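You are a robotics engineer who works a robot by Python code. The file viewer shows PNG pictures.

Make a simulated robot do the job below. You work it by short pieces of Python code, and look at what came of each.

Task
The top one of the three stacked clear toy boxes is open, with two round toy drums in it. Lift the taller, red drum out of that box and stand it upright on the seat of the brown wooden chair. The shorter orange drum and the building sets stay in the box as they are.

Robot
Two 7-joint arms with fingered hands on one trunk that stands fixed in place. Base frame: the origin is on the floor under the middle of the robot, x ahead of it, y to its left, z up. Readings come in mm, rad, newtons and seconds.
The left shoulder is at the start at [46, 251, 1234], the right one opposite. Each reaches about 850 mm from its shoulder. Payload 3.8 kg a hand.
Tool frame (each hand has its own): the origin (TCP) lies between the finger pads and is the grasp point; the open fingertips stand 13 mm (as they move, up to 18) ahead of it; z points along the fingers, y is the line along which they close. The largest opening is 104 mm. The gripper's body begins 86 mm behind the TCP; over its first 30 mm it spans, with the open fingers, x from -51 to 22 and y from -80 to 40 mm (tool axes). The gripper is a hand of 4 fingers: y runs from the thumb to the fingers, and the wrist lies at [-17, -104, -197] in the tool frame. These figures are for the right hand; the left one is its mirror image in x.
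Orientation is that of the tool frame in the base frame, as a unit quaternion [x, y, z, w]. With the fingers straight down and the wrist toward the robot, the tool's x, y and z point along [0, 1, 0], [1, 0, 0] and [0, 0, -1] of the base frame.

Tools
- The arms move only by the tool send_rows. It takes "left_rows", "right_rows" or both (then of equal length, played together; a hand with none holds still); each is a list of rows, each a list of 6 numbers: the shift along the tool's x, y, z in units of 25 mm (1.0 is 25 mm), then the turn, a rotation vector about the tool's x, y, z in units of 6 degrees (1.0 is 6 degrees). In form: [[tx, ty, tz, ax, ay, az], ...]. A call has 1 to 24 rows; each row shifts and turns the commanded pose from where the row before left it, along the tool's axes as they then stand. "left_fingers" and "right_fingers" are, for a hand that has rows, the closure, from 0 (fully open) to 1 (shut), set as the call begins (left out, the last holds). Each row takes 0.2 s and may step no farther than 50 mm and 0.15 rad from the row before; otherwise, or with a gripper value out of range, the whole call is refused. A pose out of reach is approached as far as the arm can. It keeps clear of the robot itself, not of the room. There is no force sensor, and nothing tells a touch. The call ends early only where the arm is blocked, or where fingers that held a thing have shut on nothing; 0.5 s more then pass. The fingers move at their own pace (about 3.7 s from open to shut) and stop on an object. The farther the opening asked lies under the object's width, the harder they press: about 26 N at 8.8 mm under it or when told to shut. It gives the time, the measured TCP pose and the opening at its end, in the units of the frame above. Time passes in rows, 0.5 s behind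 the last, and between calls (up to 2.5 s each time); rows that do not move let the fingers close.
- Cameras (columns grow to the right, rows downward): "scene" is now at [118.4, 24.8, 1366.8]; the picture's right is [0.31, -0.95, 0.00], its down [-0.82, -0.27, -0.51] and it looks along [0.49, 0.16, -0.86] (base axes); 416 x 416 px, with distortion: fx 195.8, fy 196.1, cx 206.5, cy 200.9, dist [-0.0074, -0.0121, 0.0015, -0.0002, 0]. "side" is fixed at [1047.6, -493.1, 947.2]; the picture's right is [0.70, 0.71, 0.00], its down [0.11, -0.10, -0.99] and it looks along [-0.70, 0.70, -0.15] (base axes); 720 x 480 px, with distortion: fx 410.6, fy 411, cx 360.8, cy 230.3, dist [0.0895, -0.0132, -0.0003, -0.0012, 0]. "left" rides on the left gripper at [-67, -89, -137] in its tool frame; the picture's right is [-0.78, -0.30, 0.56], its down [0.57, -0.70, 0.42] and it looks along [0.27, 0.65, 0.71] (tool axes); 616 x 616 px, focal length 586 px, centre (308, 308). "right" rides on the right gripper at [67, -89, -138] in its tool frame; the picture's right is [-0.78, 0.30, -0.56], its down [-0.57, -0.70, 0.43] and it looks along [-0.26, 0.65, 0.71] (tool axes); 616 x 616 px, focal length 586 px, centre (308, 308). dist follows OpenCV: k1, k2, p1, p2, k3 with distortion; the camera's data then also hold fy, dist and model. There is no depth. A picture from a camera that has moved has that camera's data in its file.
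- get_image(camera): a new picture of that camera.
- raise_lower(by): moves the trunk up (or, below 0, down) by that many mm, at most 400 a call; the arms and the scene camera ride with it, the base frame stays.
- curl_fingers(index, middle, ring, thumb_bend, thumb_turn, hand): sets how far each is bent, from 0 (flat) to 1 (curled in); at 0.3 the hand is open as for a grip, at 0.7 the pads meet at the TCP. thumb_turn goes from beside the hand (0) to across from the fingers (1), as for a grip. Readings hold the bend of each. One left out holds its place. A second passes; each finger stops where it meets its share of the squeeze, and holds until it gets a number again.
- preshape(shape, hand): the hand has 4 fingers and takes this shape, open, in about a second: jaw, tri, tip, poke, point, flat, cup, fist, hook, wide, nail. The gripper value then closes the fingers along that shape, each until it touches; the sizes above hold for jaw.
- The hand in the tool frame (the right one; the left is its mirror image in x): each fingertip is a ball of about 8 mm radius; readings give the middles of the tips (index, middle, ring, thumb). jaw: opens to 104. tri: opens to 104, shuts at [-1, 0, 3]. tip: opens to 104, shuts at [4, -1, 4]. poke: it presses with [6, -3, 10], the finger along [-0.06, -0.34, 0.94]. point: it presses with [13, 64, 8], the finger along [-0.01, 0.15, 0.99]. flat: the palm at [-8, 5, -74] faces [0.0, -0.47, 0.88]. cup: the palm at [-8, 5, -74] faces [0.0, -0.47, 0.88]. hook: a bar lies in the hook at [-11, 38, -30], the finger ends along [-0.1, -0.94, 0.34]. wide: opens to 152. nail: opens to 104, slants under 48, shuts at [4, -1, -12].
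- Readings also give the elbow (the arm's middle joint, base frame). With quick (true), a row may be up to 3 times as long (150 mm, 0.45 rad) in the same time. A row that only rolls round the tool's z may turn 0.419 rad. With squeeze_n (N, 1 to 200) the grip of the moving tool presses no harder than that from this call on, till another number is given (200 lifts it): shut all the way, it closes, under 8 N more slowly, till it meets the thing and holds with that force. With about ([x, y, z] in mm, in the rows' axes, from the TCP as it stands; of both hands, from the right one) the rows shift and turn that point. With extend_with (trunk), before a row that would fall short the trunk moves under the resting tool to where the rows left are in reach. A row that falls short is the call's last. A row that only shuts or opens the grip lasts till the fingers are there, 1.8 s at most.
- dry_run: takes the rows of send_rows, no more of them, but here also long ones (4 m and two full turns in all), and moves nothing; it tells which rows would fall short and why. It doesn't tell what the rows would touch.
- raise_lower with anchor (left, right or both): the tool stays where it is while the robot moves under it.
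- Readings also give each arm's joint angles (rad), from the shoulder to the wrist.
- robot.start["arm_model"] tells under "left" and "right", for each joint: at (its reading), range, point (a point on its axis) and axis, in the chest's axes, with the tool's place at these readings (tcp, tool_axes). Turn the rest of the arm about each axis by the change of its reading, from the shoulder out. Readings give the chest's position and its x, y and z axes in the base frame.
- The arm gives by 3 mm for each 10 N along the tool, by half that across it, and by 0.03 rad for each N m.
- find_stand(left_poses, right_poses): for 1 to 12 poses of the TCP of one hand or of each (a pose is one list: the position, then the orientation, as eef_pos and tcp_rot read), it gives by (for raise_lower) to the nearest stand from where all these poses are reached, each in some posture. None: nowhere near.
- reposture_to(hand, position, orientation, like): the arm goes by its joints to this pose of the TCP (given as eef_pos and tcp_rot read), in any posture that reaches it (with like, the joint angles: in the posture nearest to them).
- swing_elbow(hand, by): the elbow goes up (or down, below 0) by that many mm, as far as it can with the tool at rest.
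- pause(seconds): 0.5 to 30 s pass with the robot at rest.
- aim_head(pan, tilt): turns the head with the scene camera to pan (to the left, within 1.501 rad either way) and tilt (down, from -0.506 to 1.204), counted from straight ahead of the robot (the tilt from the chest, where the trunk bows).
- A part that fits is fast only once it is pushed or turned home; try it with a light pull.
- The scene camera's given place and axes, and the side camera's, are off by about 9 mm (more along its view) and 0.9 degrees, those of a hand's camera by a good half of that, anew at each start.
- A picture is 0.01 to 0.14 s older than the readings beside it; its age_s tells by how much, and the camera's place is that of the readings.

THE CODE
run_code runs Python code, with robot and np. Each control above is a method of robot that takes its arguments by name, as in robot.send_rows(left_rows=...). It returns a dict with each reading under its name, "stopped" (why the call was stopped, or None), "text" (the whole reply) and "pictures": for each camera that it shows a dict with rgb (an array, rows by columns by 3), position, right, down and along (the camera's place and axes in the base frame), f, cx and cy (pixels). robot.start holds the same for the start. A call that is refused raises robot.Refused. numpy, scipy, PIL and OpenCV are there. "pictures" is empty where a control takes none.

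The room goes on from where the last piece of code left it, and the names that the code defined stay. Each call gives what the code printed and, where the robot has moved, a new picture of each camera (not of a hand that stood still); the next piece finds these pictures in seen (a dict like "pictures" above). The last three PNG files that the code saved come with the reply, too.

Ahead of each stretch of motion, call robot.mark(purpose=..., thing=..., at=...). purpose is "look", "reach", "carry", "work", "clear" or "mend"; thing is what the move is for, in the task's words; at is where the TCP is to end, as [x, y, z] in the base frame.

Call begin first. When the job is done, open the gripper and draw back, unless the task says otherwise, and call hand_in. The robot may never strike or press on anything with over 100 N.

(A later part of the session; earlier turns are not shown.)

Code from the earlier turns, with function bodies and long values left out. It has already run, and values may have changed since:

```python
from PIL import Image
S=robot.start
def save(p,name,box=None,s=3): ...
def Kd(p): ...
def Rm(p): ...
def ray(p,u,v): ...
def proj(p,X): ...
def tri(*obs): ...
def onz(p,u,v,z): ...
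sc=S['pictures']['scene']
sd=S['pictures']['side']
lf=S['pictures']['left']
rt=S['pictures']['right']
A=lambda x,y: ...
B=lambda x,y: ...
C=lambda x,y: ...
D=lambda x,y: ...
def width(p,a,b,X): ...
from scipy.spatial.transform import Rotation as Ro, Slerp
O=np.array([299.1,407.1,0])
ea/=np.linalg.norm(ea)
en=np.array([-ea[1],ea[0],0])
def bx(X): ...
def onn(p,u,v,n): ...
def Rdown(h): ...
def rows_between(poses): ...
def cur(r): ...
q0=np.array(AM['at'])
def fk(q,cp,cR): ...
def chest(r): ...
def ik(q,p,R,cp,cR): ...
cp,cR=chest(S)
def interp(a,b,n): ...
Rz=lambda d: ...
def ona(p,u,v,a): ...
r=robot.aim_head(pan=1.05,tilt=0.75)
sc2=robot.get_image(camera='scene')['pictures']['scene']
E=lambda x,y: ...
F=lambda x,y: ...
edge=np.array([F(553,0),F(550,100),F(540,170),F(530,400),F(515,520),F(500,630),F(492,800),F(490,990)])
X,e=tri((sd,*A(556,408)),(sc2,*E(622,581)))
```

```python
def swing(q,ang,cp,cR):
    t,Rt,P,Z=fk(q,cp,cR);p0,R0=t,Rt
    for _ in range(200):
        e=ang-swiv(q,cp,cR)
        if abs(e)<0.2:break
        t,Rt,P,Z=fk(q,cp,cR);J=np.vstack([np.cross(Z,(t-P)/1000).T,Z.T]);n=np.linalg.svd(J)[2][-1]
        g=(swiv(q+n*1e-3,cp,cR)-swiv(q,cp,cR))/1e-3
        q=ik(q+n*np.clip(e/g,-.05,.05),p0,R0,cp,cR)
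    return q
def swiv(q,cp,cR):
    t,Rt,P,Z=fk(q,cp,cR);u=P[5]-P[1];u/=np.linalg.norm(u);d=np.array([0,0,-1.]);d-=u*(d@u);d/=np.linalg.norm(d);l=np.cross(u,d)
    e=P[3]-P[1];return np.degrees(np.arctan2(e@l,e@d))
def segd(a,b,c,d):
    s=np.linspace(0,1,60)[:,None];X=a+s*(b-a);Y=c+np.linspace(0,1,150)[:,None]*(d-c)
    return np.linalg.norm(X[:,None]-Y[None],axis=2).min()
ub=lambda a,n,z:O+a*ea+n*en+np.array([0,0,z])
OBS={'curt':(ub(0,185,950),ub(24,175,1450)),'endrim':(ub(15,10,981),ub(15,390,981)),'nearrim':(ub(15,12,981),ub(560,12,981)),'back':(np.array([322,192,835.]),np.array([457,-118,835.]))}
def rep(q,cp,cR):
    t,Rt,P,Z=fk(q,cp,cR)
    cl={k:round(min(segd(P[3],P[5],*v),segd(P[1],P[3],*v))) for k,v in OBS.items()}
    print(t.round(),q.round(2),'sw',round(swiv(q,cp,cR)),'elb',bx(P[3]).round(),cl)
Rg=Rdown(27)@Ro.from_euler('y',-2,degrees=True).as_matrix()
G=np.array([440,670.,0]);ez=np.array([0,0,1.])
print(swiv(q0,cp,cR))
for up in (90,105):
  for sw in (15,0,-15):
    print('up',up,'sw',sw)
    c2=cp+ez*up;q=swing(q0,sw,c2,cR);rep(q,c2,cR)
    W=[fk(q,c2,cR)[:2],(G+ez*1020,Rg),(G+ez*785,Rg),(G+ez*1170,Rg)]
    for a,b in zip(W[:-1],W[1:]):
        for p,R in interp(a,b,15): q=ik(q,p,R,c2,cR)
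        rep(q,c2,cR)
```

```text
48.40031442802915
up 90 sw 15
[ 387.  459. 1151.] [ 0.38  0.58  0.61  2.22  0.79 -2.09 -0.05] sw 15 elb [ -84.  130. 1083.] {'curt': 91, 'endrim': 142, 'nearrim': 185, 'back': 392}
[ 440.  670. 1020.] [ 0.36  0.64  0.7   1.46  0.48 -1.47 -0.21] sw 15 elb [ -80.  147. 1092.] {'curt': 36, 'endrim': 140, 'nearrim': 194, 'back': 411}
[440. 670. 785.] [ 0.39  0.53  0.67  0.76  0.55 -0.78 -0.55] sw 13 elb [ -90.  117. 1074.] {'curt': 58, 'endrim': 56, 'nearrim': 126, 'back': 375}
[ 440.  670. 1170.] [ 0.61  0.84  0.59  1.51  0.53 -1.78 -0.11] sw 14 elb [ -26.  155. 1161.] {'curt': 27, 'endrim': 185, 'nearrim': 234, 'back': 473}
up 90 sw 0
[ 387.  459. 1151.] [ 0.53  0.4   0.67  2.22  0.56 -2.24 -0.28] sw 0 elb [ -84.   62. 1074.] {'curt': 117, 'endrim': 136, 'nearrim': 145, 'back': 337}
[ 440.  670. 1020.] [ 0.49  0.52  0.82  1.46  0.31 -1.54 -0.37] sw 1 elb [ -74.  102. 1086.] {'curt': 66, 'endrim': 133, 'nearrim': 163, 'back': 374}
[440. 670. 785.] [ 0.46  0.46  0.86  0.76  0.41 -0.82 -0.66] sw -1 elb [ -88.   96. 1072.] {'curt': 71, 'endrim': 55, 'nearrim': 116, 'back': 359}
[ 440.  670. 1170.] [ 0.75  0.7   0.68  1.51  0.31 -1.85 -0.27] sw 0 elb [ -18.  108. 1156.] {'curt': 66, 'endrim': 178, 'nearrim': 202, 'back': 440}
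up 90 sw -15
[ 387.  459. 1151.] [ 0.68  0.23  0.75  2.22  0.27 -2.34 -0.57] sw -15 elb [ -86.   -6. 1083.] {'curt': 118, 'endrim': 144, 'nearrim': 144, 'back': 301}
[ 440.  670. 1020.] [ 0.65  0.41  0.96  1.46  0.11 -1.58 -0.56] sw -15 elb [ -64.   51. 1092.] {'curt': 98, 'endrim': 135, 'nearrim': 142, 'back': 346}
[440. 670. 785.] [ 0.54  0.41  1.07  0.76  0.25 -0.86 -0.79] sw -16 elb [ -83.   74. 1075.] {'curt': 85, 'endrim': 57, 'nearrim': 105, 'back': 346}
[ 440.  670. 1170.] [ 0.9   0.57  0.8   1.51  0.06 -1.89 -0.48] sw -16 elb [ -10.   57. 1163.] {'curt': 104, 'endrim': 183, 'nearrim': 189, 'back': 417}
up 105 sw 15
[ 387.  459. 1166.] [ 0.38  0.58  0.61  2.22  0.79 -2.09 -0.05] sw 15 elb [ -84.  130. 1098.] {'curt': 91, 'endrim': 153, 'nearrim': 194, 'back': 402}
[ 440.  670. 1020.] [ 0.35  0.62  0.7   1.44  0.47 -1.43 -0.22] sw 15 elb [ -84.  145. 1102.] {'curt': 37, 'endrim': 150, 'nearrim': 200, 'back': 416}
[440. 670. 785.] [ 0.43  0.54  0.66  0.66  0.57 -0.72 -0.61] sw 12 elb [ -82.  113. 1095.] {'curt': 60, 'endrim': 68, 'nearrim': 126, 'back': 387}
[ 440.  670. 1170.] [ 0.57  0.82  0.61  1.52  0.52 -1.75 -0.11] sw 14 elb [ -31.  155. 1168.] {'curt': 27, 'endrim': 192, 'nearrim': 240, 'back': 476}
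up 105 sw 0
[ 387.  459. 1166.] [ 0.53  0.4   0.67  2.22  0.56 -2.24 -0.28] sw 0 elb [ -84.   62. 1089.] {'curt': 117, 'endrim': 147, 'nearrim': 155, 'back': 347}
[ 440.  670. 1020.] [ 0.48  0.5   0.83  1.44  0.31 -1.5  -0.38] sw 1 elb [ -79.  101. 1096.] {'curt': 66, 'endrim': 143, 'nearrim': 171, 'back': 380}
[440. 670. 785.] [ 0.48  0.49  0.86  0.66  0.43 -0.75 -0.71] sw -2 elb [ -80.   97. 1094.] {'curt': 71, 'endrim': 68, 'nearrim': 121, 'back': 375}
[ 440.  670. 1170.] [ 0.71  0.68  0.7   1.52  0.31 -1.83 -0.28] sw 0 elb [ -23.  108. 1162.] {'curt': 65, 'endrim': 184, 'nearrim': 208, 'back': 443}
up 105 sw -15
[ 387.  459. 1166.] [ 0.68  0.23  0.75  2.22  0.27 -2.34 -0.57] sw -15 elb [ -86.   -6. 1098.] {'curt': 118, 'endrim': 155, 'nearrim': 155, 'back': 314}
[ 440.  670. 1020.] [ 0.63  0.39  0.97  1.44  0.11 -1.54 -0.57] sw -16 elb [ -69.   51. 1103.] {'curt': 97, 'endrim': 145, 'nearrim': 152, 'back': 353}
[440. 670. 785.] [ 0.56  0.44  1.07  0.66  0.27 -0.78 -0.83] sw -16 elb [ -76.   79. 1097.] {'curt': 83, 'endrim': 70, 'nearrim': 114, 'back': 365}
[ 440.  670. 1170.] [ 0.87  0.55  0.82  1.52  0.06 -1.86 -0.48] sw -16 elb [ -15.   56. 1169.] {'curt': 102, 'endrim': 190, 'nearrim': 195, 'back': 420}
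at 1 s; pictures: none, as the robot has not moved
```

```python
c2=cp+ez*105
q=q0.copy()
for p,R in interp(fk(q,c2,cR)[:2],(G+ez*1040,Rg),15): q=ik(q,p,R,c2,cR)
qh=swing(q,-30,c2,cR)
for s in np.linspace(0,1,9):
    qq=q0+(qh-q0)*s; rep(qq,c2,cR); print('    tcp box',bx(fk(qq,c2,cR)[0]))
q=qh.copy()
W=[(G+ez*1040,Rg),(G+ez*785,Rg),(G+ez*1175,Rg),(np.array([570,450,1175.]),Rz(-30)@Rg),(np.array([580,260,800.]),Rz(-65)@Rg),(np.array([540,165,700.]),Rz(-75)@Rg)]
for a,b in zip(W[:-1],W[1:]):
    for p,R in interp(a,b,15): q=ik(q,p,R,c2,cR)
    rep(q,c2,cR)
```

```text
[ 387.  459. 1166.] [-0.03  1.    0.61  2.22  1.12 -1.65  0.27] sw 48 elb [ -88.  259. 1178.] {'curt': 45, 'endrim': 222, 'nearrim': 321, 'back': 538}
    tcp box [  99.4  -25.  1166.4]
[ 411.  518. 1191.] [ 0.07  0.92  0.67  2.13  0.97 -1.64  0.15] sw 39 elb [ -86.  239. 1157.] {'curt': 31, 'endrim': 203, 'nearrim': 302, 'back': 518}
    tcp box [1.5770e+02 7.0000e-01 1.1907e+03]
[ 420.  576. 1204.] [ 0.18  0.83  0.73  2.03  0.82 -1.63  0.02] sw 29 elb [ -83.  214. 1140.] {'curt': 19, 'endrim': 187, 'nearrim': 275, 'back': 492}
    tcp box [ 204.6   35.8 1204.3]
[ 419.  628. 1204.] [ 0.28  0.75  0.79  1.94  0.67 -1.63 -0.1 ] sw 19 elb [ -78.  185. 1126.] {'curt': 15, 'endrim': 172, 'nearrim': 244, 'back': 462}
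    tcp box [ 240.1   73.3 1203.7]
[ 413.  668. 1188.] [ 0.39  0.66  0.85  1.85  0.52 -1.62 -0.23] sw 9 elb [ -73.  154. 1116.] {'curt': 21, 'endrim': 161, 'nearrim': 215, 'back': 433}
    tcp box [ 264.9  105.9 1187.8]
[ 410.  695. 1159.] [ 0.49  0.58  0.91  1.75  0.37 -1.61 -0.35] sw -1 elb [ -67.  120. 1111.] {'curt': 37, 'endrim': 154, 'nearrim': 188, 'back': 405}
    tcp box [ 280.5  127.1 1158.7]
[ 412.  704. 1121.] [ 0.6   0.49  0.98  1.66  0.22 -1.61 -0.48] sw -11 elb [ -61.   84. 1111.] {'curt': 59, 'endrim': 151, 'nearrim': 167, 'back': 382}
    tcp box [ 288.3  132.3 1120.7]
[ 422.  695. 1079.] [ 0.7   0.41  1.04  1.56  0.07 -1.6  -0.6 ] sw -20 elb [ -56.   47. 1116.] {'curt': 87, 'endrim': 153, 'nearrim': 157, 'back': 363}
    tcp box [ 289.4  119.2 1079.2]
[ 440.  670. 1040.] [ 0.8   0.33  1.1   1.47 -0.08 -1.59 -0.73] sw -30 elb [ -52.   10. 1127.] {'curt': 120, 'endrim': 160, 'nearrim': 161, 'back': 352}
    tcp box [ 284.9   88.3 1040. ]
[440. 670. 785.] [ 0.63  0.41  1.27  0.66  0.12 -0.8  -0.94] sw -30 elb [ -70.   64. 1102.] {'curt': 92, 'endrim': 74, 'nearrim': 109, 'back': 361}
[ 440.  670. 1175.] [ 1.02  0.45  0.93  1.52 -0.17 -1.86 -0.66] sw -30 elb [  -8.   14. 1190.] {'curt': 126, 'endrim': 210, 'nearrim': 210, 'back': 419}
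[ 570.  450. 1175.] [ 1.06  0.09  0.66  1.57 -0.1  -1.93 -0.7 ] sw -28 elb [ -60.  -99. 1182.] {'curt': 264, 'endrim': 241, 'nearrim': 241, 'back': 362}
[580. 260. 800.] [ 0.67 -0.09  0.64  0.88  0.23 -1.14 -1.28] sw -29 elb [-157.  -84. 1084.] {'curt': 302, 'endrim': 166, 'nearrim': 168, 'back': 233}
[538. 165. 702.] [ 0.75 -0.05  0.56  0.26  0.38 -0.72 -1.56] sw -32 elb [-133.  -92. 1103.] {'curt': 295, 'endrim': 185, 'nearrim': 187, 'back': 171}
at 1 s; pictures: none, as the robot has not moved
```

```python
for tgt,h in [(ub(250,-20,1080),15),(ub(220,-30,1100),10)]:
    q=q0.copy()
    for p,R in interp(fk(q,c2,cR)[:2],(tgt,Rdown(h)),15): q=ik(q,p,R,c2,cR)
    qh=swing(q,-25,c2,cR)
    for s in np.linspace(0,1,7):
        qq=q0+(qh-q0)*s; rep(qq,c2,cR)
    q=qh.copy()
    for p,R in interp((tgt,Rdown(h)),(G+ez*1020,Rg),15): q=ik(q,p,R,c2,cR)
    rep(q,c2,cR);print()
```

```text
[ 387.  459. 1166.] [-0.03  1.    0.61  2.22  1.12 -1.65  0.27] sw 48 elb [ -88.  259. 1178.] {'curt': 45, 'endrim': 222, 'nearrim': 321, 'back': 538}
[ 413.  517. 1182.] [ 0.11  0.87  0.65  2.13  0.92 -1.66  0.11] sw 36 elb [ -88.  227. 1145.] {'curt': 36, 'endrim': 193, 'nearrim': 287, 'back': 503}
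[ 426.  567. 1182.] [ 0.25  0.73  0.7   2.03  0.73 -1.68 -0.05] sw 23 elb [ -85.  185. 1119.] {'curt': 37, 'endrim': 170, 'nearrim': 243, 'back': 457}
[ 435.  601. 1166.] [ 0.38  0.6   0.74  1.94  0.53 -1.7  -0.21] sw 11 elb [ -81.  136. 1102.] {'curt': 55, 'endrim': 155, 'nearrim': 198, 'back': 409}
[ 446.  613. 1138.] [ 0.52  0.46  0.78  1.85  0.34 -1.71 -0.36] sw -1 elb [ -76.   82. 1096.] {'curt': 86, 'endrim': 147, 'nearrim': 163, 'back': 367}
[ 465.  602. 1106.] [ 0.66  0.33  0.82  1.75  0.14 -1.73 -0.52] sw -13 elb [ -74.   25. 1102.] {'curt': 127, 'endrim': 150, 'nearrim': 150, 'back': 336}
[ 491.  568. 1080.] [ 0.8   0.19  0.87  1.66 -0.05 -1.75 -0.68] sw -25 elb [ -74.  -31. 1118.] {'curt': 175, 'endrim': 168, 'nearrim': 169, 'back': 321}
[ 440.  670. 1020.] [ 0.73  0.34  1.07  1.44 -0.01 -1.55 -0.68] sw -25 elb [ -62.   23. 1114.] {'curt': 112, 'endrim': 152, 'nearrim': 153, 'back': 346}

[ 387.  459. 1166.] [-0.03  1.    0.61  2.22  1.12 -1.65  0.27] sw 48 elb [ -88.  259. 1178.] {'curt': 45, 'endrim': 222, 'nearrim': 321, 'back': 538}
[ 409.  511. 1180.] [ 0.11  0.86  0.65  2.15  0.93 -1.69  0.1 ] sw 36 elb [ -89.  226. 1143.] {'curt': 39, 'endrim': 193, 'nearrim': 286, 'back': 502}
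[ 420.  554. 1180.] [ 0.25  0.72  0.69  2.07  0.73 -1.72 -0.06] sw 23 elb [ -87.  183. 1116.] {'curt': 43, 'endrim': 169, 'nearrim': 241, 'back': 453}
[ 427.  581. 1167.] [ 0.38  0.58  0.73  2.    0.54 -1.76 -0.23] sw 11 elb [ -83.  132. 1099.] {'curt': 61, 'endrim': 154, 'nearrim': 195, 'back': 404}
[ 438.  589. 1145.] [ 0.52  0.44  0.77  1.93  0.35 -1.8  -0.4 ] sw -2 elb [ -80.   77. 1093.] {'curt': 91, 'endrim': 147, 'nearrim': 160, 'back': 361}
[ 454.  575. 1120.] [ 0.66  0.3   0.81  1.85  0.16 -1.84 -0.56] sw -13 elb [ -78.   18. 1099.] {'curt': 129, 'endrim': 150, 'nearrim': 150, 'back': 329}
[ 477.  540. 1100.] [ 0.8   0.16  0.85  1.78 -0.03 -1.88 -0.73] sw -25 elb [ -80.  -39. 1116.] {'curt': 172, 'endrim': 172, 'nearrim': 173, 'back': 314}
[ 440.  670. 1020.] [ 0.74  0.33  1.08  1.44 -0.02 -1.55 -0.69] sw -26 elb [ -61.   20. 1115.] {'curt': 114, 'endrim': 152, 'nearrim': 153, 'back': 346}
at 1 s; pictures: none, as the robot has not moved
```

```python
robot.mark(purpose='reach',thing='red drum',at=[440,670,785])
r=robot.swing_elbow(hand='left',by=-65)
print(r['stopped'],r['left_elbow'],r['left_joint angles'])
r=robot.raise_lower(by=105)
print(r['text'])
rep(np.array(r['left_joint angles']),*chest(r))
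```

```text
None [116.8, 473.0, 1010.7] [0.272, 0.71, 0.586, 2.222, 0.913, -1.97, 0.066]
clock: 4.7
left_eef_pos: [390.7, 461.8, 1163.0]
left_tcp_rot: [0.707, 0.707, -0.001, -0.001]
left_opening: 103.7
left_shape: jaw
left_bend: [0.3, 0.3, 0.3, 0.3, 0.98]
left_fingertips: [[-11.2, 59.2, 3.5], [10.7, 59.5, 4.1], [34.7, 60.0, -0.5], [0.2, -59.7, 0.7]]
left_joint angles: [0.138, 0.881, 0.504, 2.176, 1.007, -1.782, 0.19]
left_elbow: [76.0, 509.7, 1148.5]
right_eef_pos: [432.0, 14.1, 1224.1]
right_tcp_rot: [0.706, 0.708, -0.002, -0.001]
right_opening: 103.8
right_shape: jaw
right_bend: [0.3, 0.3, 0.3, 0.3, 0.98]
right_fingertips: [[12.6, 59.5, 2.2], [-10.7, 59.8, 3.8], [-35.2, 59.6, 0.2], [0.3, -60.1, 0.8]]
right_joint angles: [1.836, 0.251, -1.532, 1.967, -1.96, 1.66, -1.452]
right_elbow: [340.0, -303.1, 1414.8]
trunk travel left (down, up): [-490.0, 266.0]
chest position: [13.0, 1.2, 1338.7]
chest axes: [[0.9996, -0.0001, -0.0288], [0.0, 1.0, -0.0014], [0.0288, 0.0014, 0.9996]]
head pan, tilt: [1.051, 0.749]
[ 388.  460. 1166.] [ 0.14  0.88  0.5   2.18  1.01 -1.78  0.19] sw 38 elb [ -87.  228. 1149.] {'curt': 52, 'endrim': 197, 'nearrim': 289, 'back': 507}
at 5 s; pictures: scene, right, left, side
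```

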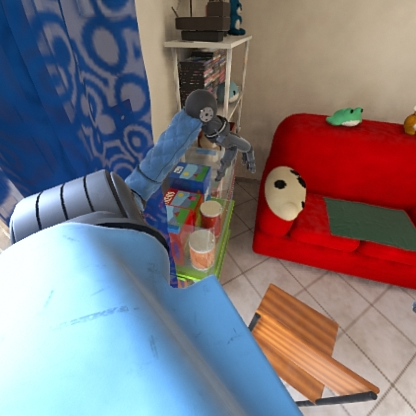

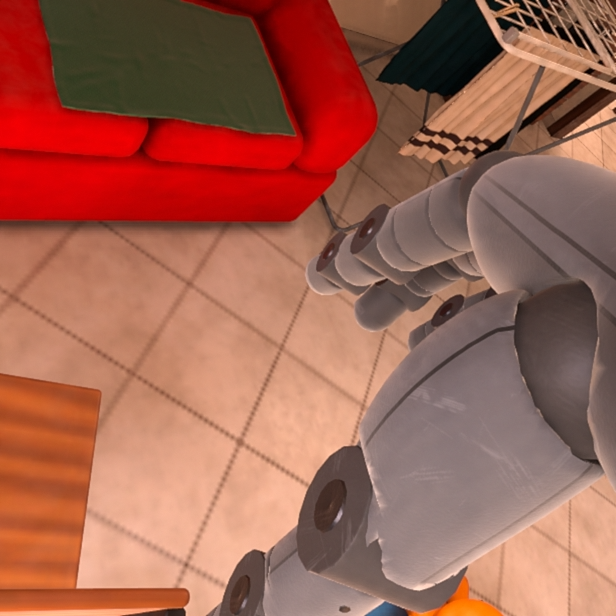

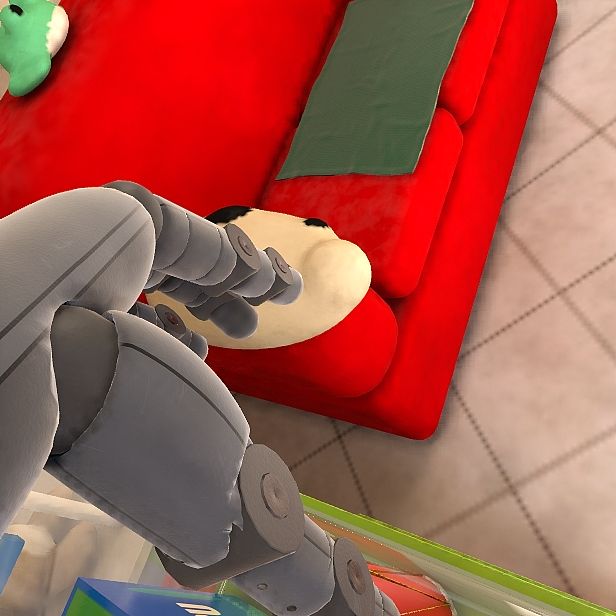

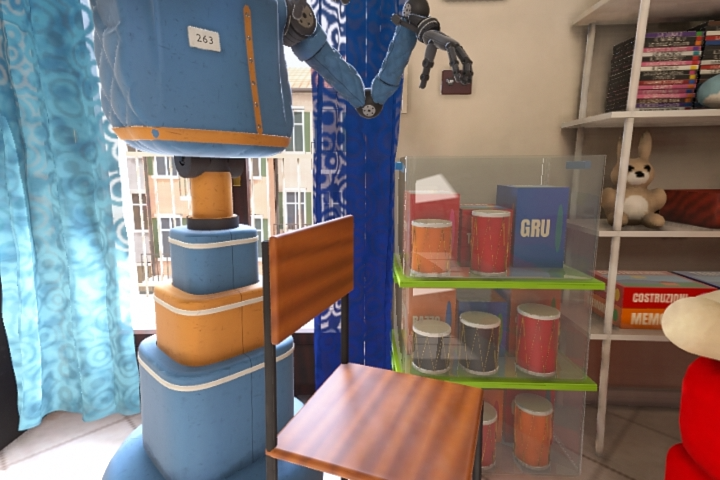

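```python
sd3=seen['side'];sc3=seen['scene'];lf3=seen['left'];rt3=seen['right']
im=np.hstack([sd['rgb'][:400,280:440],sd3['rgb'][:400,280:440]])
Image.fromarray(im).resize((960,1200),Image.BICUBIC).save('a.png')
save(sc3,'b.png',(0,0,280,300),4)
c2,cR2=chest(r);qc=np.array(r['left_joint angles'])
for tgt,h in [(ub(250,-20,1080),15),(ub(260,20,1060),20)]:
    q=qc.copy()
    for p,R in interp(fk(q,c2,cR2)[:2],(tgt,Rdown(h)),15): q=ik(q,p,R,c2,cR2)
    qh=swing(q,-30,c2,cR2)
    for s in np.linspace(0,1,7):
        qq=qc+(qh-qc)*s; rep(qq,c2,cR2)
    q=qh.copy()
    W=[(tgt,Rdown(h)),(G+ez*1020,Rg),(G+ez*785,Rg)]
    for a,b in zip(W[:-1],W[1:]):
        for p,R in interp(a,b,15): q=ik(q,p,R,c2,cR2)
        rep(q,c2,cR2)
    print()
```

```text
[ 388.  460. 1166.] [ 0.14  0.88  0.5   2.18  1.01 -1.78  0.19] sw 38 elb [ -87.  228. 1149.] {'curt': 52, 'endrim': 197, 'nearrim': 289, 'back': 507}
[ 416.  511. 1181.] [ 0.25  0.76  0.57  2.08  0.82 -1.77  0.04] sw 26 elb [ -85.  192. 1128.] {'curt': 49, 'endrim': 177, 'nearrim': 253, 'back': 467}
[ 433.  556. 1182.] [ 0.37  0.64  0.64  1.98  0.63 -1.76 -0.12] sw 15 elb [ -82.  150. 1113.] {'curt': 56, 'endrim': 164, 'nearrim': 214, 'back': 427}
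[ 444.  588. 1168.] [ 0.48  0.52  0.7   1.89  0.44 -1.74 -0.27] sw 3 elb [ -79.  105. 1106.] {'curt': 75, 'endrim': 156, 'nearrim': 182, 'back': 390}
[ 456.  602. 1142.] [ 0.6   0.4   0.77  1.79  0.25 -1.73 -0.42] sw -8 elb [ -77.   58. 1107.] {'curt': 102, 'endrim': 156, 'nearrim': 162, 'back': 359}
[ 471.  595. 1110.] [ 0.71  0.28  0.84  1.7   0.06 -1.72 -0.58] sw -19 elb [ -77.    9. 1116.] {'curt': 135, 'endrim': 164, 'nearrim': 164, 'back': 338}
[ 491.  568. 1080.] [ 0.83  0.16  0.9   1.6  -0.14 -1.7  -0.73] sw -30 elb [ -81.  -38. 1133.] {'curt': 176, 'endrim': 185, 'nearrim': 185, 'back': 330}
[ 440.  670. 1020.] [ 0.76  0.31  1.1   1.39 -0.09 -1.51 -0.72] sw -30 elb [ -65.   19. 1127.] {'curt': 113, 'endrim': 164, 'nearrim': 165, 'back': 354}
[440. 670. 785.] [ 0.63  0.46  1.24  0.53  0.1  -0.73 -0.92] sw -31 elb [ -67.   81. 1116.] {'curt': 82, 'endrim': 82, 'nearrim': 119, 'back': 382}

[ 388.  460. 1166.] [ 0.14  0.88  0.5   2.18  1.01 -1.78  0.19] sw 38 elb [ -87.  228. 1149.] {'curt': 52, 'endrim': 197, 'nearrim': 289, 'back': 507}
[ 416.  516. 1184.] [ 0.25  0.77  0.58  2.07  0.82 -1.76  0.04] sw 27 elb [ -85.  194. 1129.] {'curt': 46, 'endrim': 179, 'nearrim': 255, 'back': 470}
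[ 430.  568. 1186.] [ 0.36  0.65  0.66  1.97  0.63 -1.74 -0.11] sw 15 elb [ -82.  156. 1115.] {'curt': 49, 'endrim': 165, 'nearrim': 219, 'back': 432}
[ 437.  607. 1170.] [ 0.47  0.54  0.74  1.87  0.44 -1.71 -0.27] sw 3 elb [ -79.  114. 1107.] {'curt': 63, 'endrim': 157, 'nearrim': 187, 'back': 397}
[ 443.  628. 1139.] [ 0.58  0.43  0.81  1.77  0.25 -1.69 -0.42] sw -8 elb [ -77.   70. 1106.] {'curt': 85, 'endrim': 155, 'nearrim': 166, 'back': 366}
[ 454.  627. 1100.] [ 0.68  0.31  0.89  1.67  0.06 -1.67 -0.57] sw -19 elb [ -76.   24. 1113.] {'curt': 116, 'endrim': 161, 'nearrim': 161, 'back': 344}
[ 470.  604. 1060.] [ 0.79  0.2   0.97  1.57 -0.13 -1.64 -0.72] sw -30 elb [ -78.  -21. 1126.] {'curt': 153, 'endrim': 174, 'nearrim': 174, 'back': 332}
[ 440.  670. 1020.] [ 0.76  0.31  1.1   1.39 -0.09 -1.51 -0.72] sw -31 elb [ -65.   18. 1127.] {'curt': 113, 'endrim': 164, 'nearrim': 165, 'back': 354}
[440. 670. 785.] [ 0.63  0.46  1.24  0.53  0.1  -0.73 -0.92] sw -31 elb [ -67.   81. 1116.] {'curt': 82, 'endrim': 82, 'nearrim': 119, 'back': 382}
at 5 s; pictures: a.png, b.png
```

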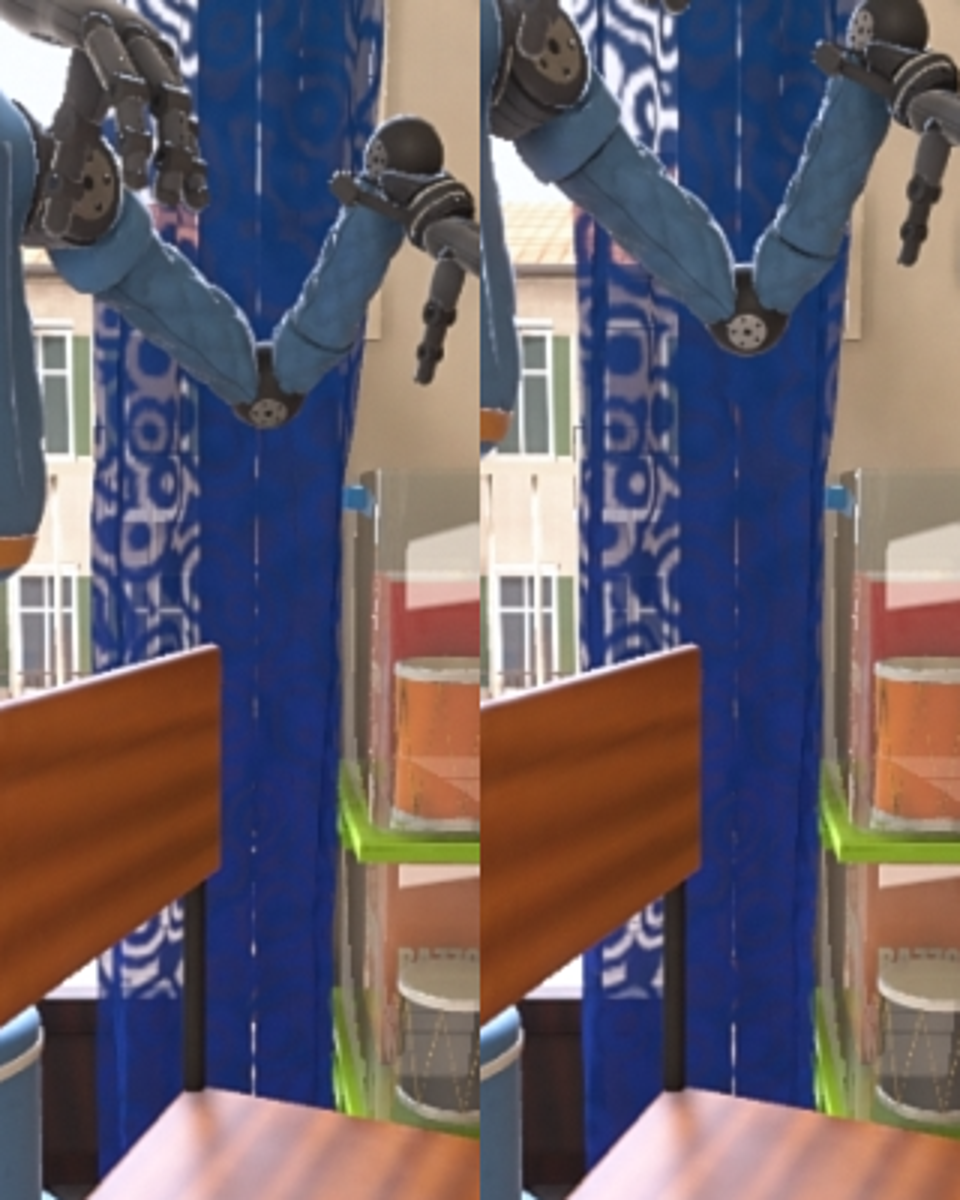

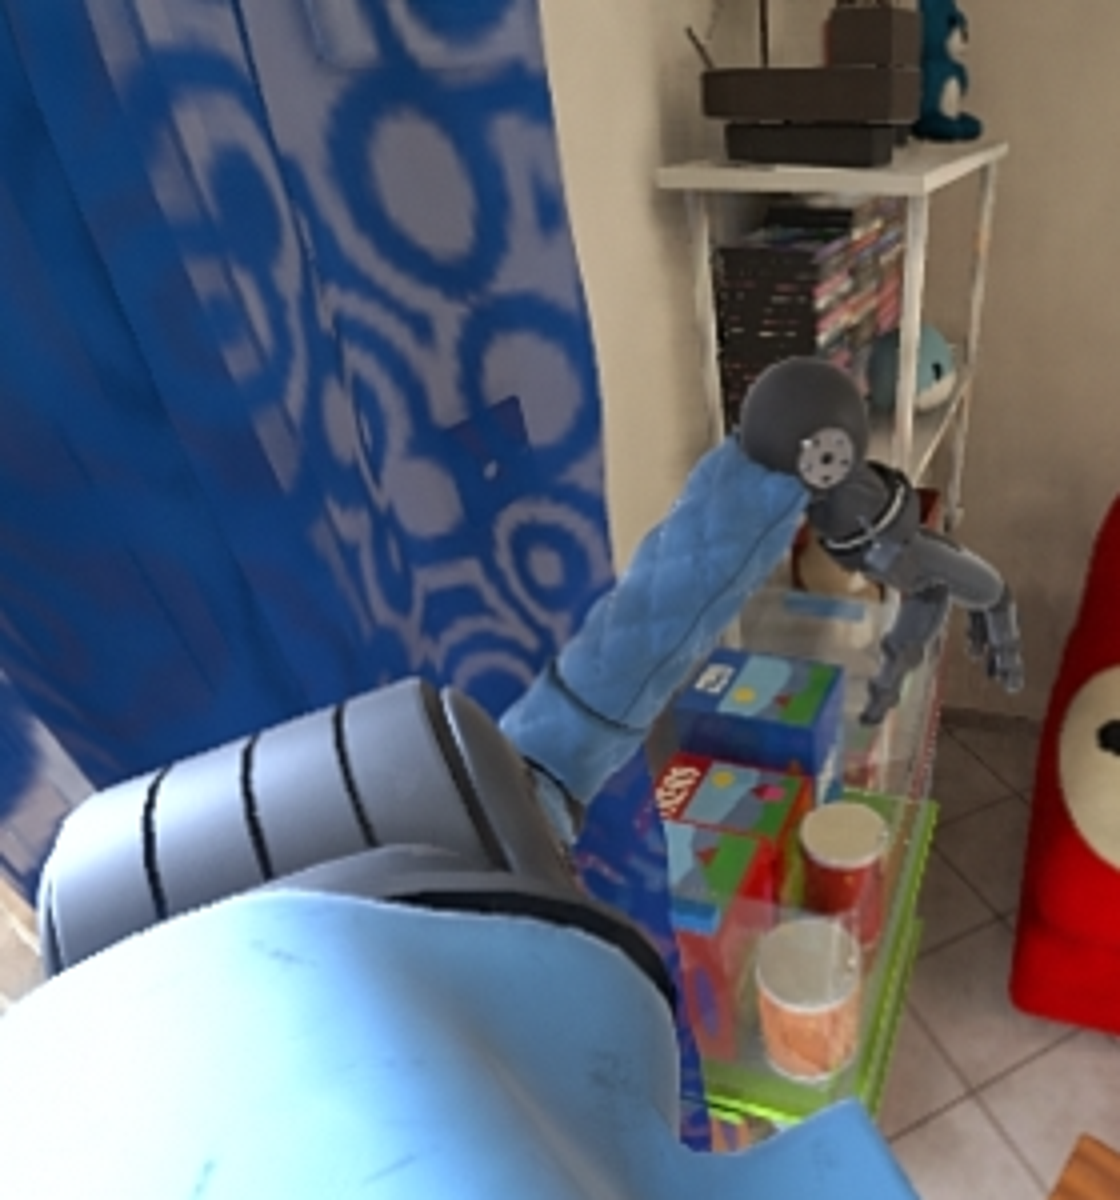

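```python
tgt,h=ub(250,-20,1080),15
q=qc.copy()
for p,R in interp(fk(q,c2,cR2)[:2],(tgt,Rdown(h)),15): q=ik(q,p,R,c2,cR2)
qh=swing(q,-30,c2,cR2)
robot.mark(purpose='reach',thing='red drum',at=[440,670,1020])
r=robot.reposture_to(hand='left',position=[float(x) for x in tgt],orientation=[float(x) for x in Ro.from_matrix(Rdown(h)).as_quat()],like=[float(x) for x in qh])
def st(r):
    print(r['stopped'],r['clock'],r['left_eef_pos'],bx(r['left_eef_pos']),r['left_opening'],r['chest position']);rep(np.array(r['left_joint angles']),*chest(r))
st(r)
lf4=robot.get_image(camera='left')['pictures']['left']
if r['stopped'] is None and swiv(np.array(r['left_joint angles']),*chest(r))<-15:
    a=cur(r);r=robot.send_rows(left_rows=rows_between([a]+interp(a,(G+ez*1020,Rg),5)));st(r)
    r=robot.preshape(shape='wide',hand='left');st(r);print(r['left_fingertips'])
save(lf4,'a.png',None,1)
```

```text
None 7.2 [493.3, 570.3, 1078.5] [ 252.9  -20.1 1078.5] 103.7 [14.3, 2.1, 1339.9]
[ 490.  569. 1081.] [ 0.82  0.16  0.9   1.61 -0.13 -1.7  -0.73] sw -30 elb [ -80.  -38. 1132.] {'curt': 175, 'endrim': 184, 'nearrim': 185, 'back': 330}
None 9.6 [437.1, 667.5, 1023.2] [ 281.1   88.6 1023.2] 103.7 [13.0, 2.1, 1340.5]
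[ 434.  668. 1025.] [ 0.75  0.3   1.1   1.43 -0.09 -1.53 -0.72] sw -30 elb [ -67.   18. 1126.] {'curt': 111, 'endrim': 164, 'nearrim': 165, 'back': 352}
None 10.5 [437.1, 667.7, 1023.0] [ 281.2   88.7 1023. ] 143.1 [12.9, 2.3, 1340.4]
[ 434.  668. 1025.] [ 0.75  0.3   1.1   1.43 -0.09 -1.53 -0.72] sw -30 elb [ -67.   18. 1125.] {'curt': 111, 'endrim': 164, 'nearrim': 165, 'back': 352}
[[-14.7, 80.9, -12.9], [10.9, 83.0, -12.6], [36.7, 79.1, -12.8], [-0.1, -82.4, -12.4]]
at 11 s; pictures: scene, left, side, a.png
```

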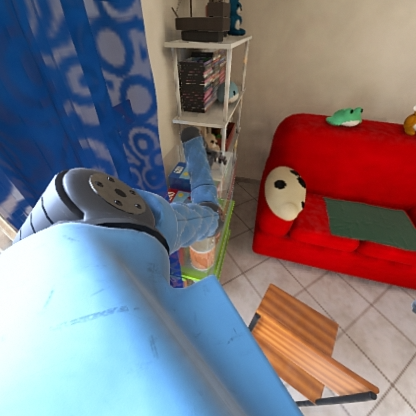

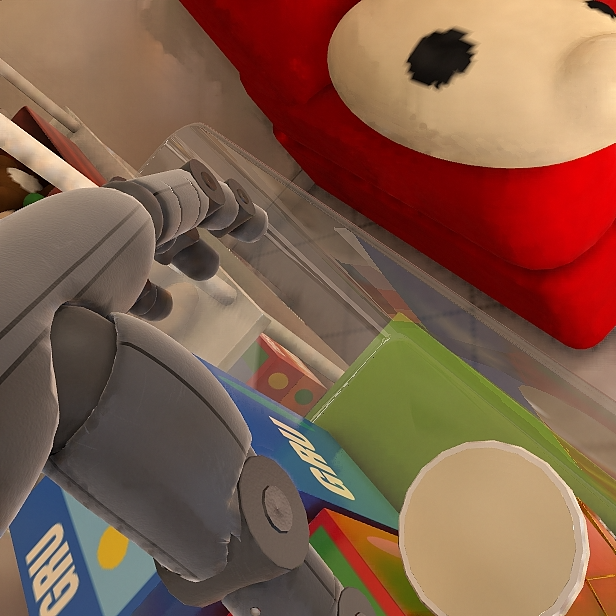

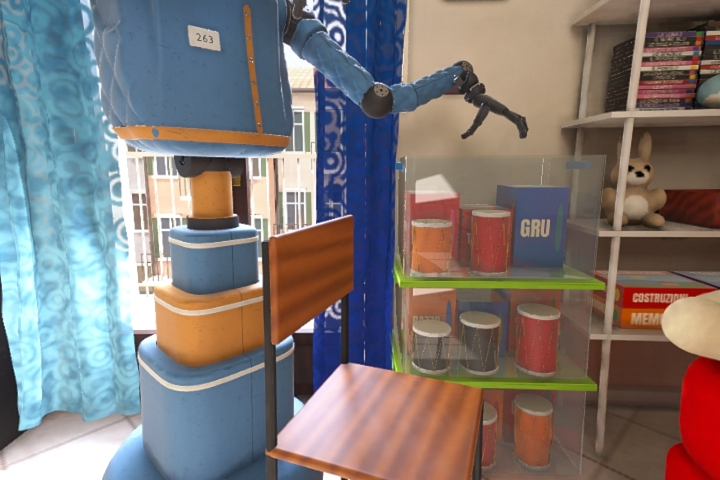

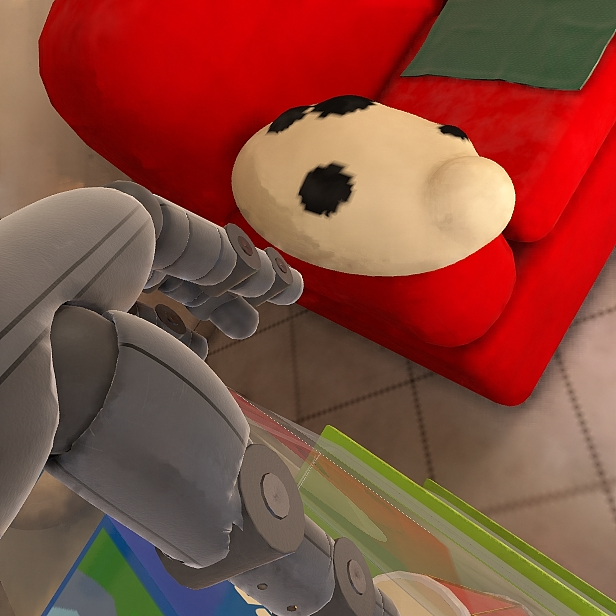

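```python
lf5=seen['left'];sd5=seen['side']
print(lf5['position'],bx(lf5['position']))
save(lf5,'a.png',(280,280,616,616),3)
save(lf5,'b.png',(130,100,616,480),2)
save(sd5,'c.png',(420,50,560,290),5)
pts=[(400,513),(408,487),(423,466),(443,450),(467,442),(493,440),(519,446),(543,459),(564,477),(579,500),(587,526),(588,553),(581,580),(567,603),(399,541),(404,568),(416,593),(435,613)]
def circ(p,pts,z):
    X=np.array([onz(p,*u,z) for u in pts])[:,:2]
    s=np.linalg.lstsq(np.c_[2*X,np.ones(len(X))],(X**2).sum(1),rcond=None)[0];R=np.sqrt(s[2]+s[:2]@s[:2])
    return s[:2].round(1),bx([*s[:2],z]),round(R,1),np.std(np.linalg.norm(X-s[:2],axis=1)).round(2)
for z in (805,812,820):print(circ(lf5,pts,z))
print('rim',[bx(onz(lf5,*u,978)) for u in [(210,125),(400,257),(612,408)]])
print('rim lf4',[bx(onz(lf4,*u,978)) for u in [(240,393),(400,482),(580,588)]])
print('treno corner',bx(onz(lf5,325,509,812)),'lid corner',bx(onz(lf5,401,313,616)),tri((lf5,401,313),(lf4,328,426),(sd,*A(1124,768))))
p,R=cur(r)
for t in r['left_fingertips']:print(proj(sd5,p+R@np.array(t)),proj(lf5,p+R@np.array(t)))
```

```text
[ 386.9  573.9 1160.8] [ 179.6   57.1 1160.8]
(array([441.3, 683.1]), array([295. ,  96.8, 805. ]), np.float64(54.3), np.float64(0.52))
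(array([440.2, 681. ]), array([292.8,  96. , 812. ]), np.float64(53.2), np.float64(0.51))
(array([439. , 678.5]), array([290.2,  95.1, 820. ]), np.float64(52.0), np.float64(0.5))
rim [array([523.5,  24.8, 978. ]), array([334.6,  24.9, 978. ]), array([236.3,  25.7, 978. ])]
rim lf4 [array([382. ,  -2.5, 978. ]), array([268.7, -14.1, 978. ]), array([190.4, -20.4, 978. ])]
treno corner [376.9 163.1 812. ] lid corner [584.2  13.  616. ] (array([705.4, 825.4, 618.5]), [0.7, 0.7, 0.1])
[[525.73932708 135.69901105]] [[250.00779878 204.8546343 ]]
[[525.99815929 136.71107252]] [[197.71371383 244.45886768]]
[[524.02532453 137.58972669]] [[149.81160202 291.45963256]]
[[466.17358237 138.28255189]] [[397.15168072 772.88728011]]
at 11 s; pictures: a.png, b.png, c.png
```

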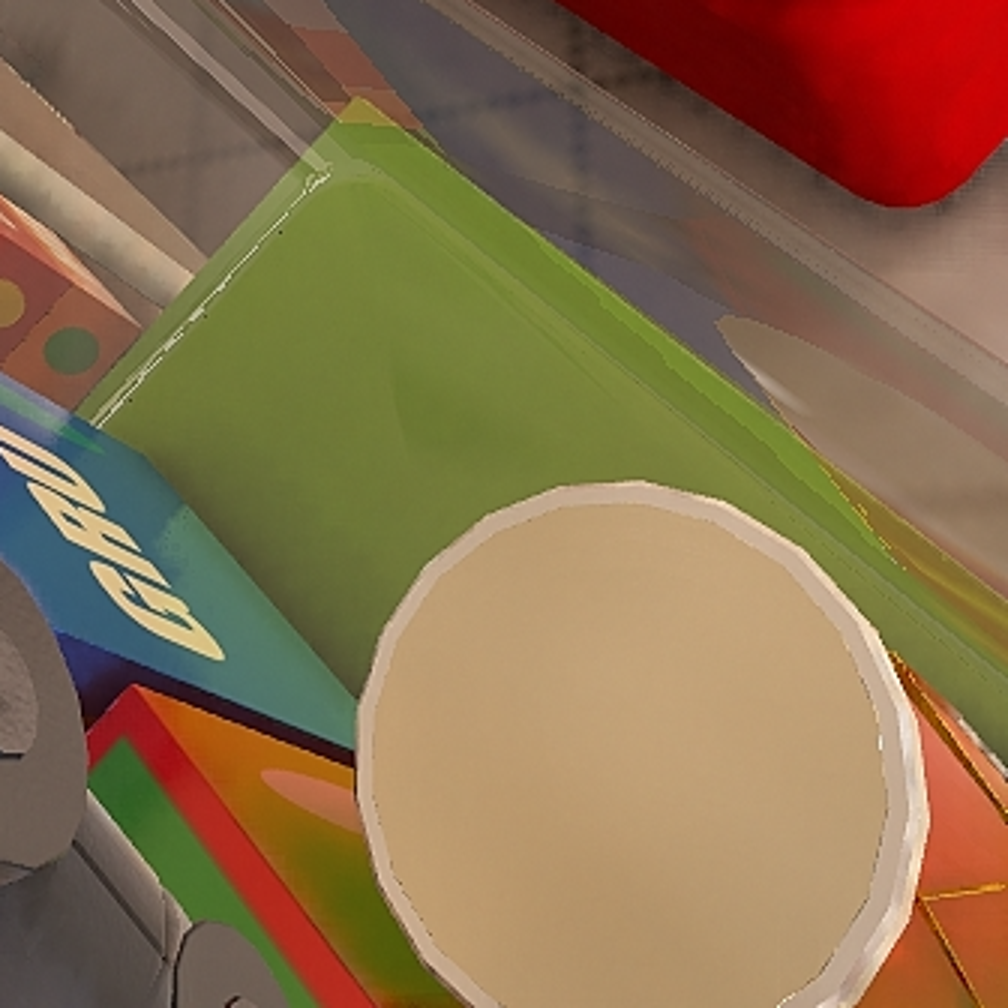

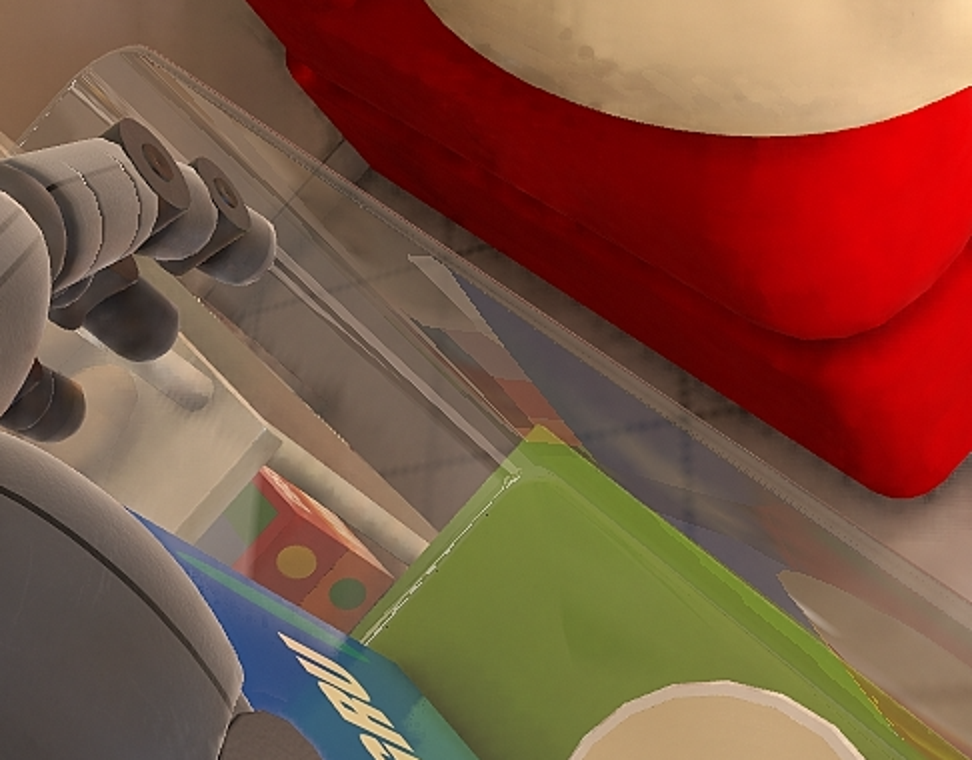

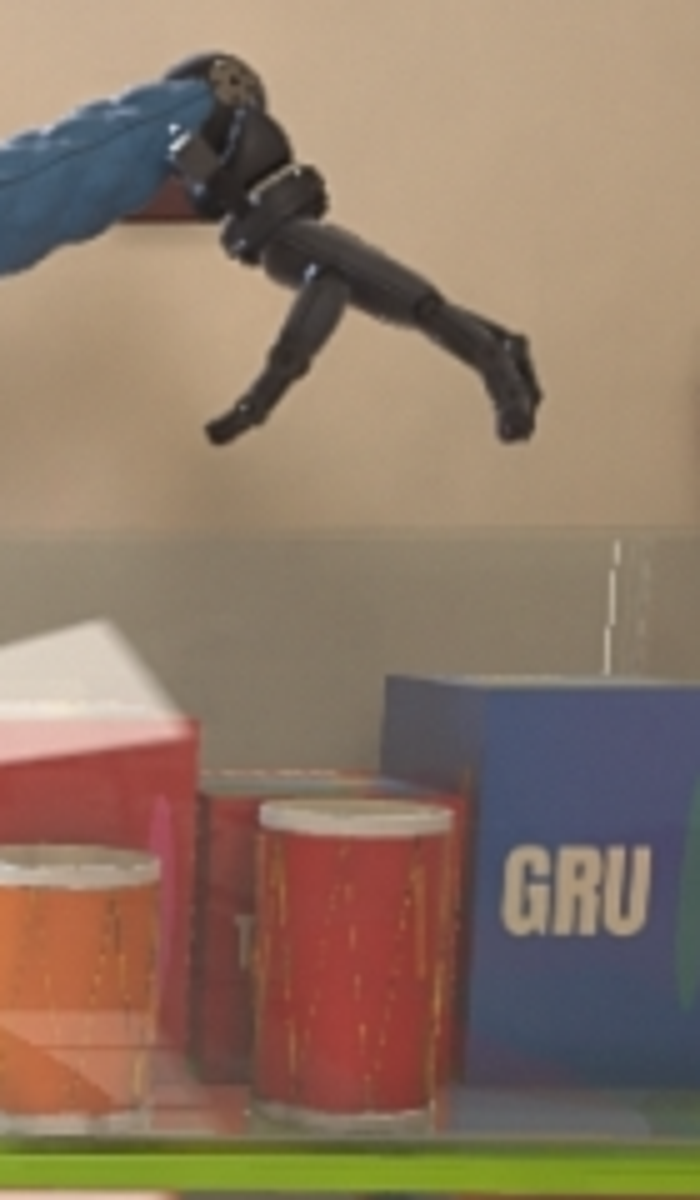

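```python
from scipy.optimize import least_squares
def adj(p,e):
    R=Rm(p);q=dict(p);q['position']=np.array(p['position'])+R.T@e[:3]
    R2=Ro.from_rotvec(np.radians(e[3:])).as_matrix().T@R
    q['right'],q['down'],q['along']=R2;return q
r5=r;p5,R5=cur(r5);tips=[p5+R5@np.array(t) for t in r5['left_fingertips']]
pS,RS=cur(S);tipS=[pS+RS@np.array(t) for t in S['left_fingertips']]
pR=np.array(S['right_eef_pos']);RR=Ro.from_quat(S['right_tcp_rot']).as_matrix();tipR=[pR+RR@np.array(t) for t in S['right_fingertips']]
dc=proj(lf5,[440.2,681,812])[0]
H=lambda x,y:(x/4-.5,y/4-.5)
known=[(1,sd,tips[1],(522.3,135.5)),(1,sd,tips[3],(463.3,136)),(2,lf5,tips[0],(250,222)),(2,lf5,tips[1],(199,259)),(2,lf5,tips[2],(153,302)),
(1,sd,tipS[3],F(603,502)),(0,sc2,tipS[3],E(638,541)),(1,sd,pS+RS@[17,-104,-197],F(580,203)),(0,sc2,pS+RS@[17,-104,-197],E(577,320)),
(2,lf,tipS[0],(283,285)),(2,lf,tipS[1],(236,318)),(3,rt,tipR[0],(327,274)),(3,rt,tipR[1],(377,308)),(0,sc,tipR[3],(257,161)),(1,sd,tipR[3],F(113,298))]
unk={'drum':([440,680,812],[(1,sd,A(556,408)),(0,sc,B(358,414)),(0,sc2,E(622,581)),(0,sc3,H(843,833)),(2,lf5,dc)]),
'lidfar':([705,825,618],[(2,lf5,(401,313)),(2,lf4,(328,426)),(1,sd,A(1124,768)),(0,sc,B(512,324))]),
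'treno':([451,780,812],[(2,lf5,(325,509)),(1,sd,A(665,396)),(0,sc,B(255,370))]),
'seatFL':([613,322,450],[(1,sd,C(972,757)),(0,sc,D(164,131)),(0,sc2,E(817,829)),(2,lf,(607,355))]),
'seatFR':([750,12,450],[(0,sc,D(586,92)),(0,sc2,E(1039,960)),(3,rt,(122,369)),(3,rt3,(101,391))]),
'seatRR':([436,-125,450],[(1,sd,C(104,1003)),(0,sc,D(682,520))]),
'seatRL':([300,178,450],[(1,sd,C(408,652)),(0,sc,D(190,572))]),
'backL':([324,190,835],[(1,sd,C(445,62)),(0,sc,D(107,287))]),
'backR':([459,-118,835],[(1,sd,C(130,150)),(0,sc,D(873,218)),(3,rt3,(187,590))])}
def res(x):
    e=x[:24].reshape(4,6);X=x[24:].reshape(-1,3);o=[]
    for c,p,P,uv in known:o+=list((proj(adj(p,e[c]),P)[0]-uv)/(4 if c>=2 else 1))
    for k,(n,(_,obs)) in enumerate(unk.items()):
        for c,p,uv in obs:o+=list((proj(adj(p,e[c]),X[k])[0]-uv)/(1.5 if c>=2 else .7))
    o+=list((e/np.array([[5]*3+[.5]*3]*2+[[3]*3+[.3]*3]*2)).ravel());return np.array(o)
sol=least_squares(res,np.r_[np.zeros(24),np.ravel([v[0] for v in unk.values()])],loss='soft_l1')
EE=sol.x[:24].reshape(4,6);print(EE.round(2));PX=dict(zip(unk,sol.x[24:].reshape(-1,3)))
for k,v in PX.items():print(k,v.round(1),bx(v))
print(np.abs(sol.fun).max(),sol.fun.std())
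l5=adj(lf5,EE[2]);s5=adj(sd,EE[1]);print(circ(l5,pts,PX['drum'][2]),'cam',bx(l5['position']))
print('rim',onn(s5,*A(130,131),20),[bx(onz(l5,*u,976)) for u in [(210,125),(400,257),(612,408)]])
o,rr=ray(s5,*A(545,722));print('bottom',o+rr*np.linalg.norm(PX['drum'][:2]-o[:2])/np.linalg.norm(rr[:2]),onn(s5,*A(545,730),bx(PX['drum'])[1]-52))
```

```text
[[ 1.37 -2.24 -6.04  0.38  0.02 -0.46]
 [ 4.45  0.12  0.1  -0.36  0.2   0.07]
 [ 0.85 -3.58 -8.24  0.2   0.11 -0.01]
 [-0.05 -1.03 -0.1  -0.02  0.08 -0.26]]
drum [442.  678.2 807.6] [292.1  92.7 807.6]
lidfar [714.9 825.8 610.9] [590.    6.3 610.9]
treno [456.  788.2 807.9] [379.3 161.2 807.9]
seatFL [622.2 325.3 446.3] [ 172.7 -285.   446.3]
seatFR [752.   12.  462.7] [  45.2 -599.4  462.7]
seatRR [ 446.9 -127.7  443. ] [-270.2 -484.6  443. ]
seatRL [308.8 179.5 447.3] [-152.9 -168.9  447.3]
backL [331.8 193.  829.3] [-127.  -175.4  829.3]
backR [ 470.7 -118.4  830.3] [-246.7 -494.7  830.3]
2.7482350803032953 0.6872731079637427
(array([442.6, 678.3]), array([292.6,  92.4, 807.6]), np.float64(54.9), np.float64(0.52)) cam [ 175.3   53.6 1167.9]
rim [ 22.   20.  974.7] [array([537.1,  18.1, 976. ]), array([338.2,  18.8, 976. ]), array([234.8,  20. , 976. ])]
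bottom [442.94985431 678.65408443 612.37271881] [277.4  40.7 621.2]
at 11 s; pictures: none, as the robot has not moved
```

```python
Rg=Rdown(26)@Ro.from_euler('y',-5,degrees=True).as_matrix()
DC=np.array([442.3,678.3,0])
Gp=DC-4*Rdown(26)[:,0]-6*Rdown(26)[:,1];print(Gp,bx(Gp))
def ease(a,b,n):
    s=Slerp([0,1],Ro.from_matrix([a[1],b[1]]));u=np.arange(1,n+1)/n;u=np.clip(.5*u+.5*(.5-.5*np.cos(np.pi*u)),0,1)
    return [(a[0]+(b[0]-a[0])*k,s(k).as_matrix()) for k in u]
a=cur(r);cmd=(Gp+ez*850,Rg)
print(robot.dry_run(left_rows=rows_between([a,cmd,(Gp+ez*780,Rg)]))['text'])
robot.mark(purpose='reach',thing='red drum',at=[float(x) for x in Gp+ez*786])
r=robot.send_rows(left_rows=rows_between([a]+ease(a,cmd,8)));st(r);print(r['left_shape'],r['left_bend'])
```

```text
[438.66072031 672.07459693   0.        ] [285.4  90.7   0. ]
every row is in reach
left fingertips at the last pose, as now bent (base frame): [[520.0, 696.0, 794.0], [509.0, 719.0, 791.0], [495.0, 741.0, 789.0], [364.0, 636.0, 792.0]]
None 12.7 [439.5, 672.4, 849.8] [286.2  90.4 849.8] 152.1 [14.0, 1.4, 1340.4]
[439. 671. 854.] [ 0.62  0.36  1.24  0.92  0.09 -1.06 -0.86] sw -31 elb [ -81.   55. 1105.] {'curt': 90, 'endrim': 102, 'nearrim': 130, 'back': 355}
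wide [0.14, 0.16, 0.13, 0.0, 0.96]
at 13 s; pictures: scene, left, side
```

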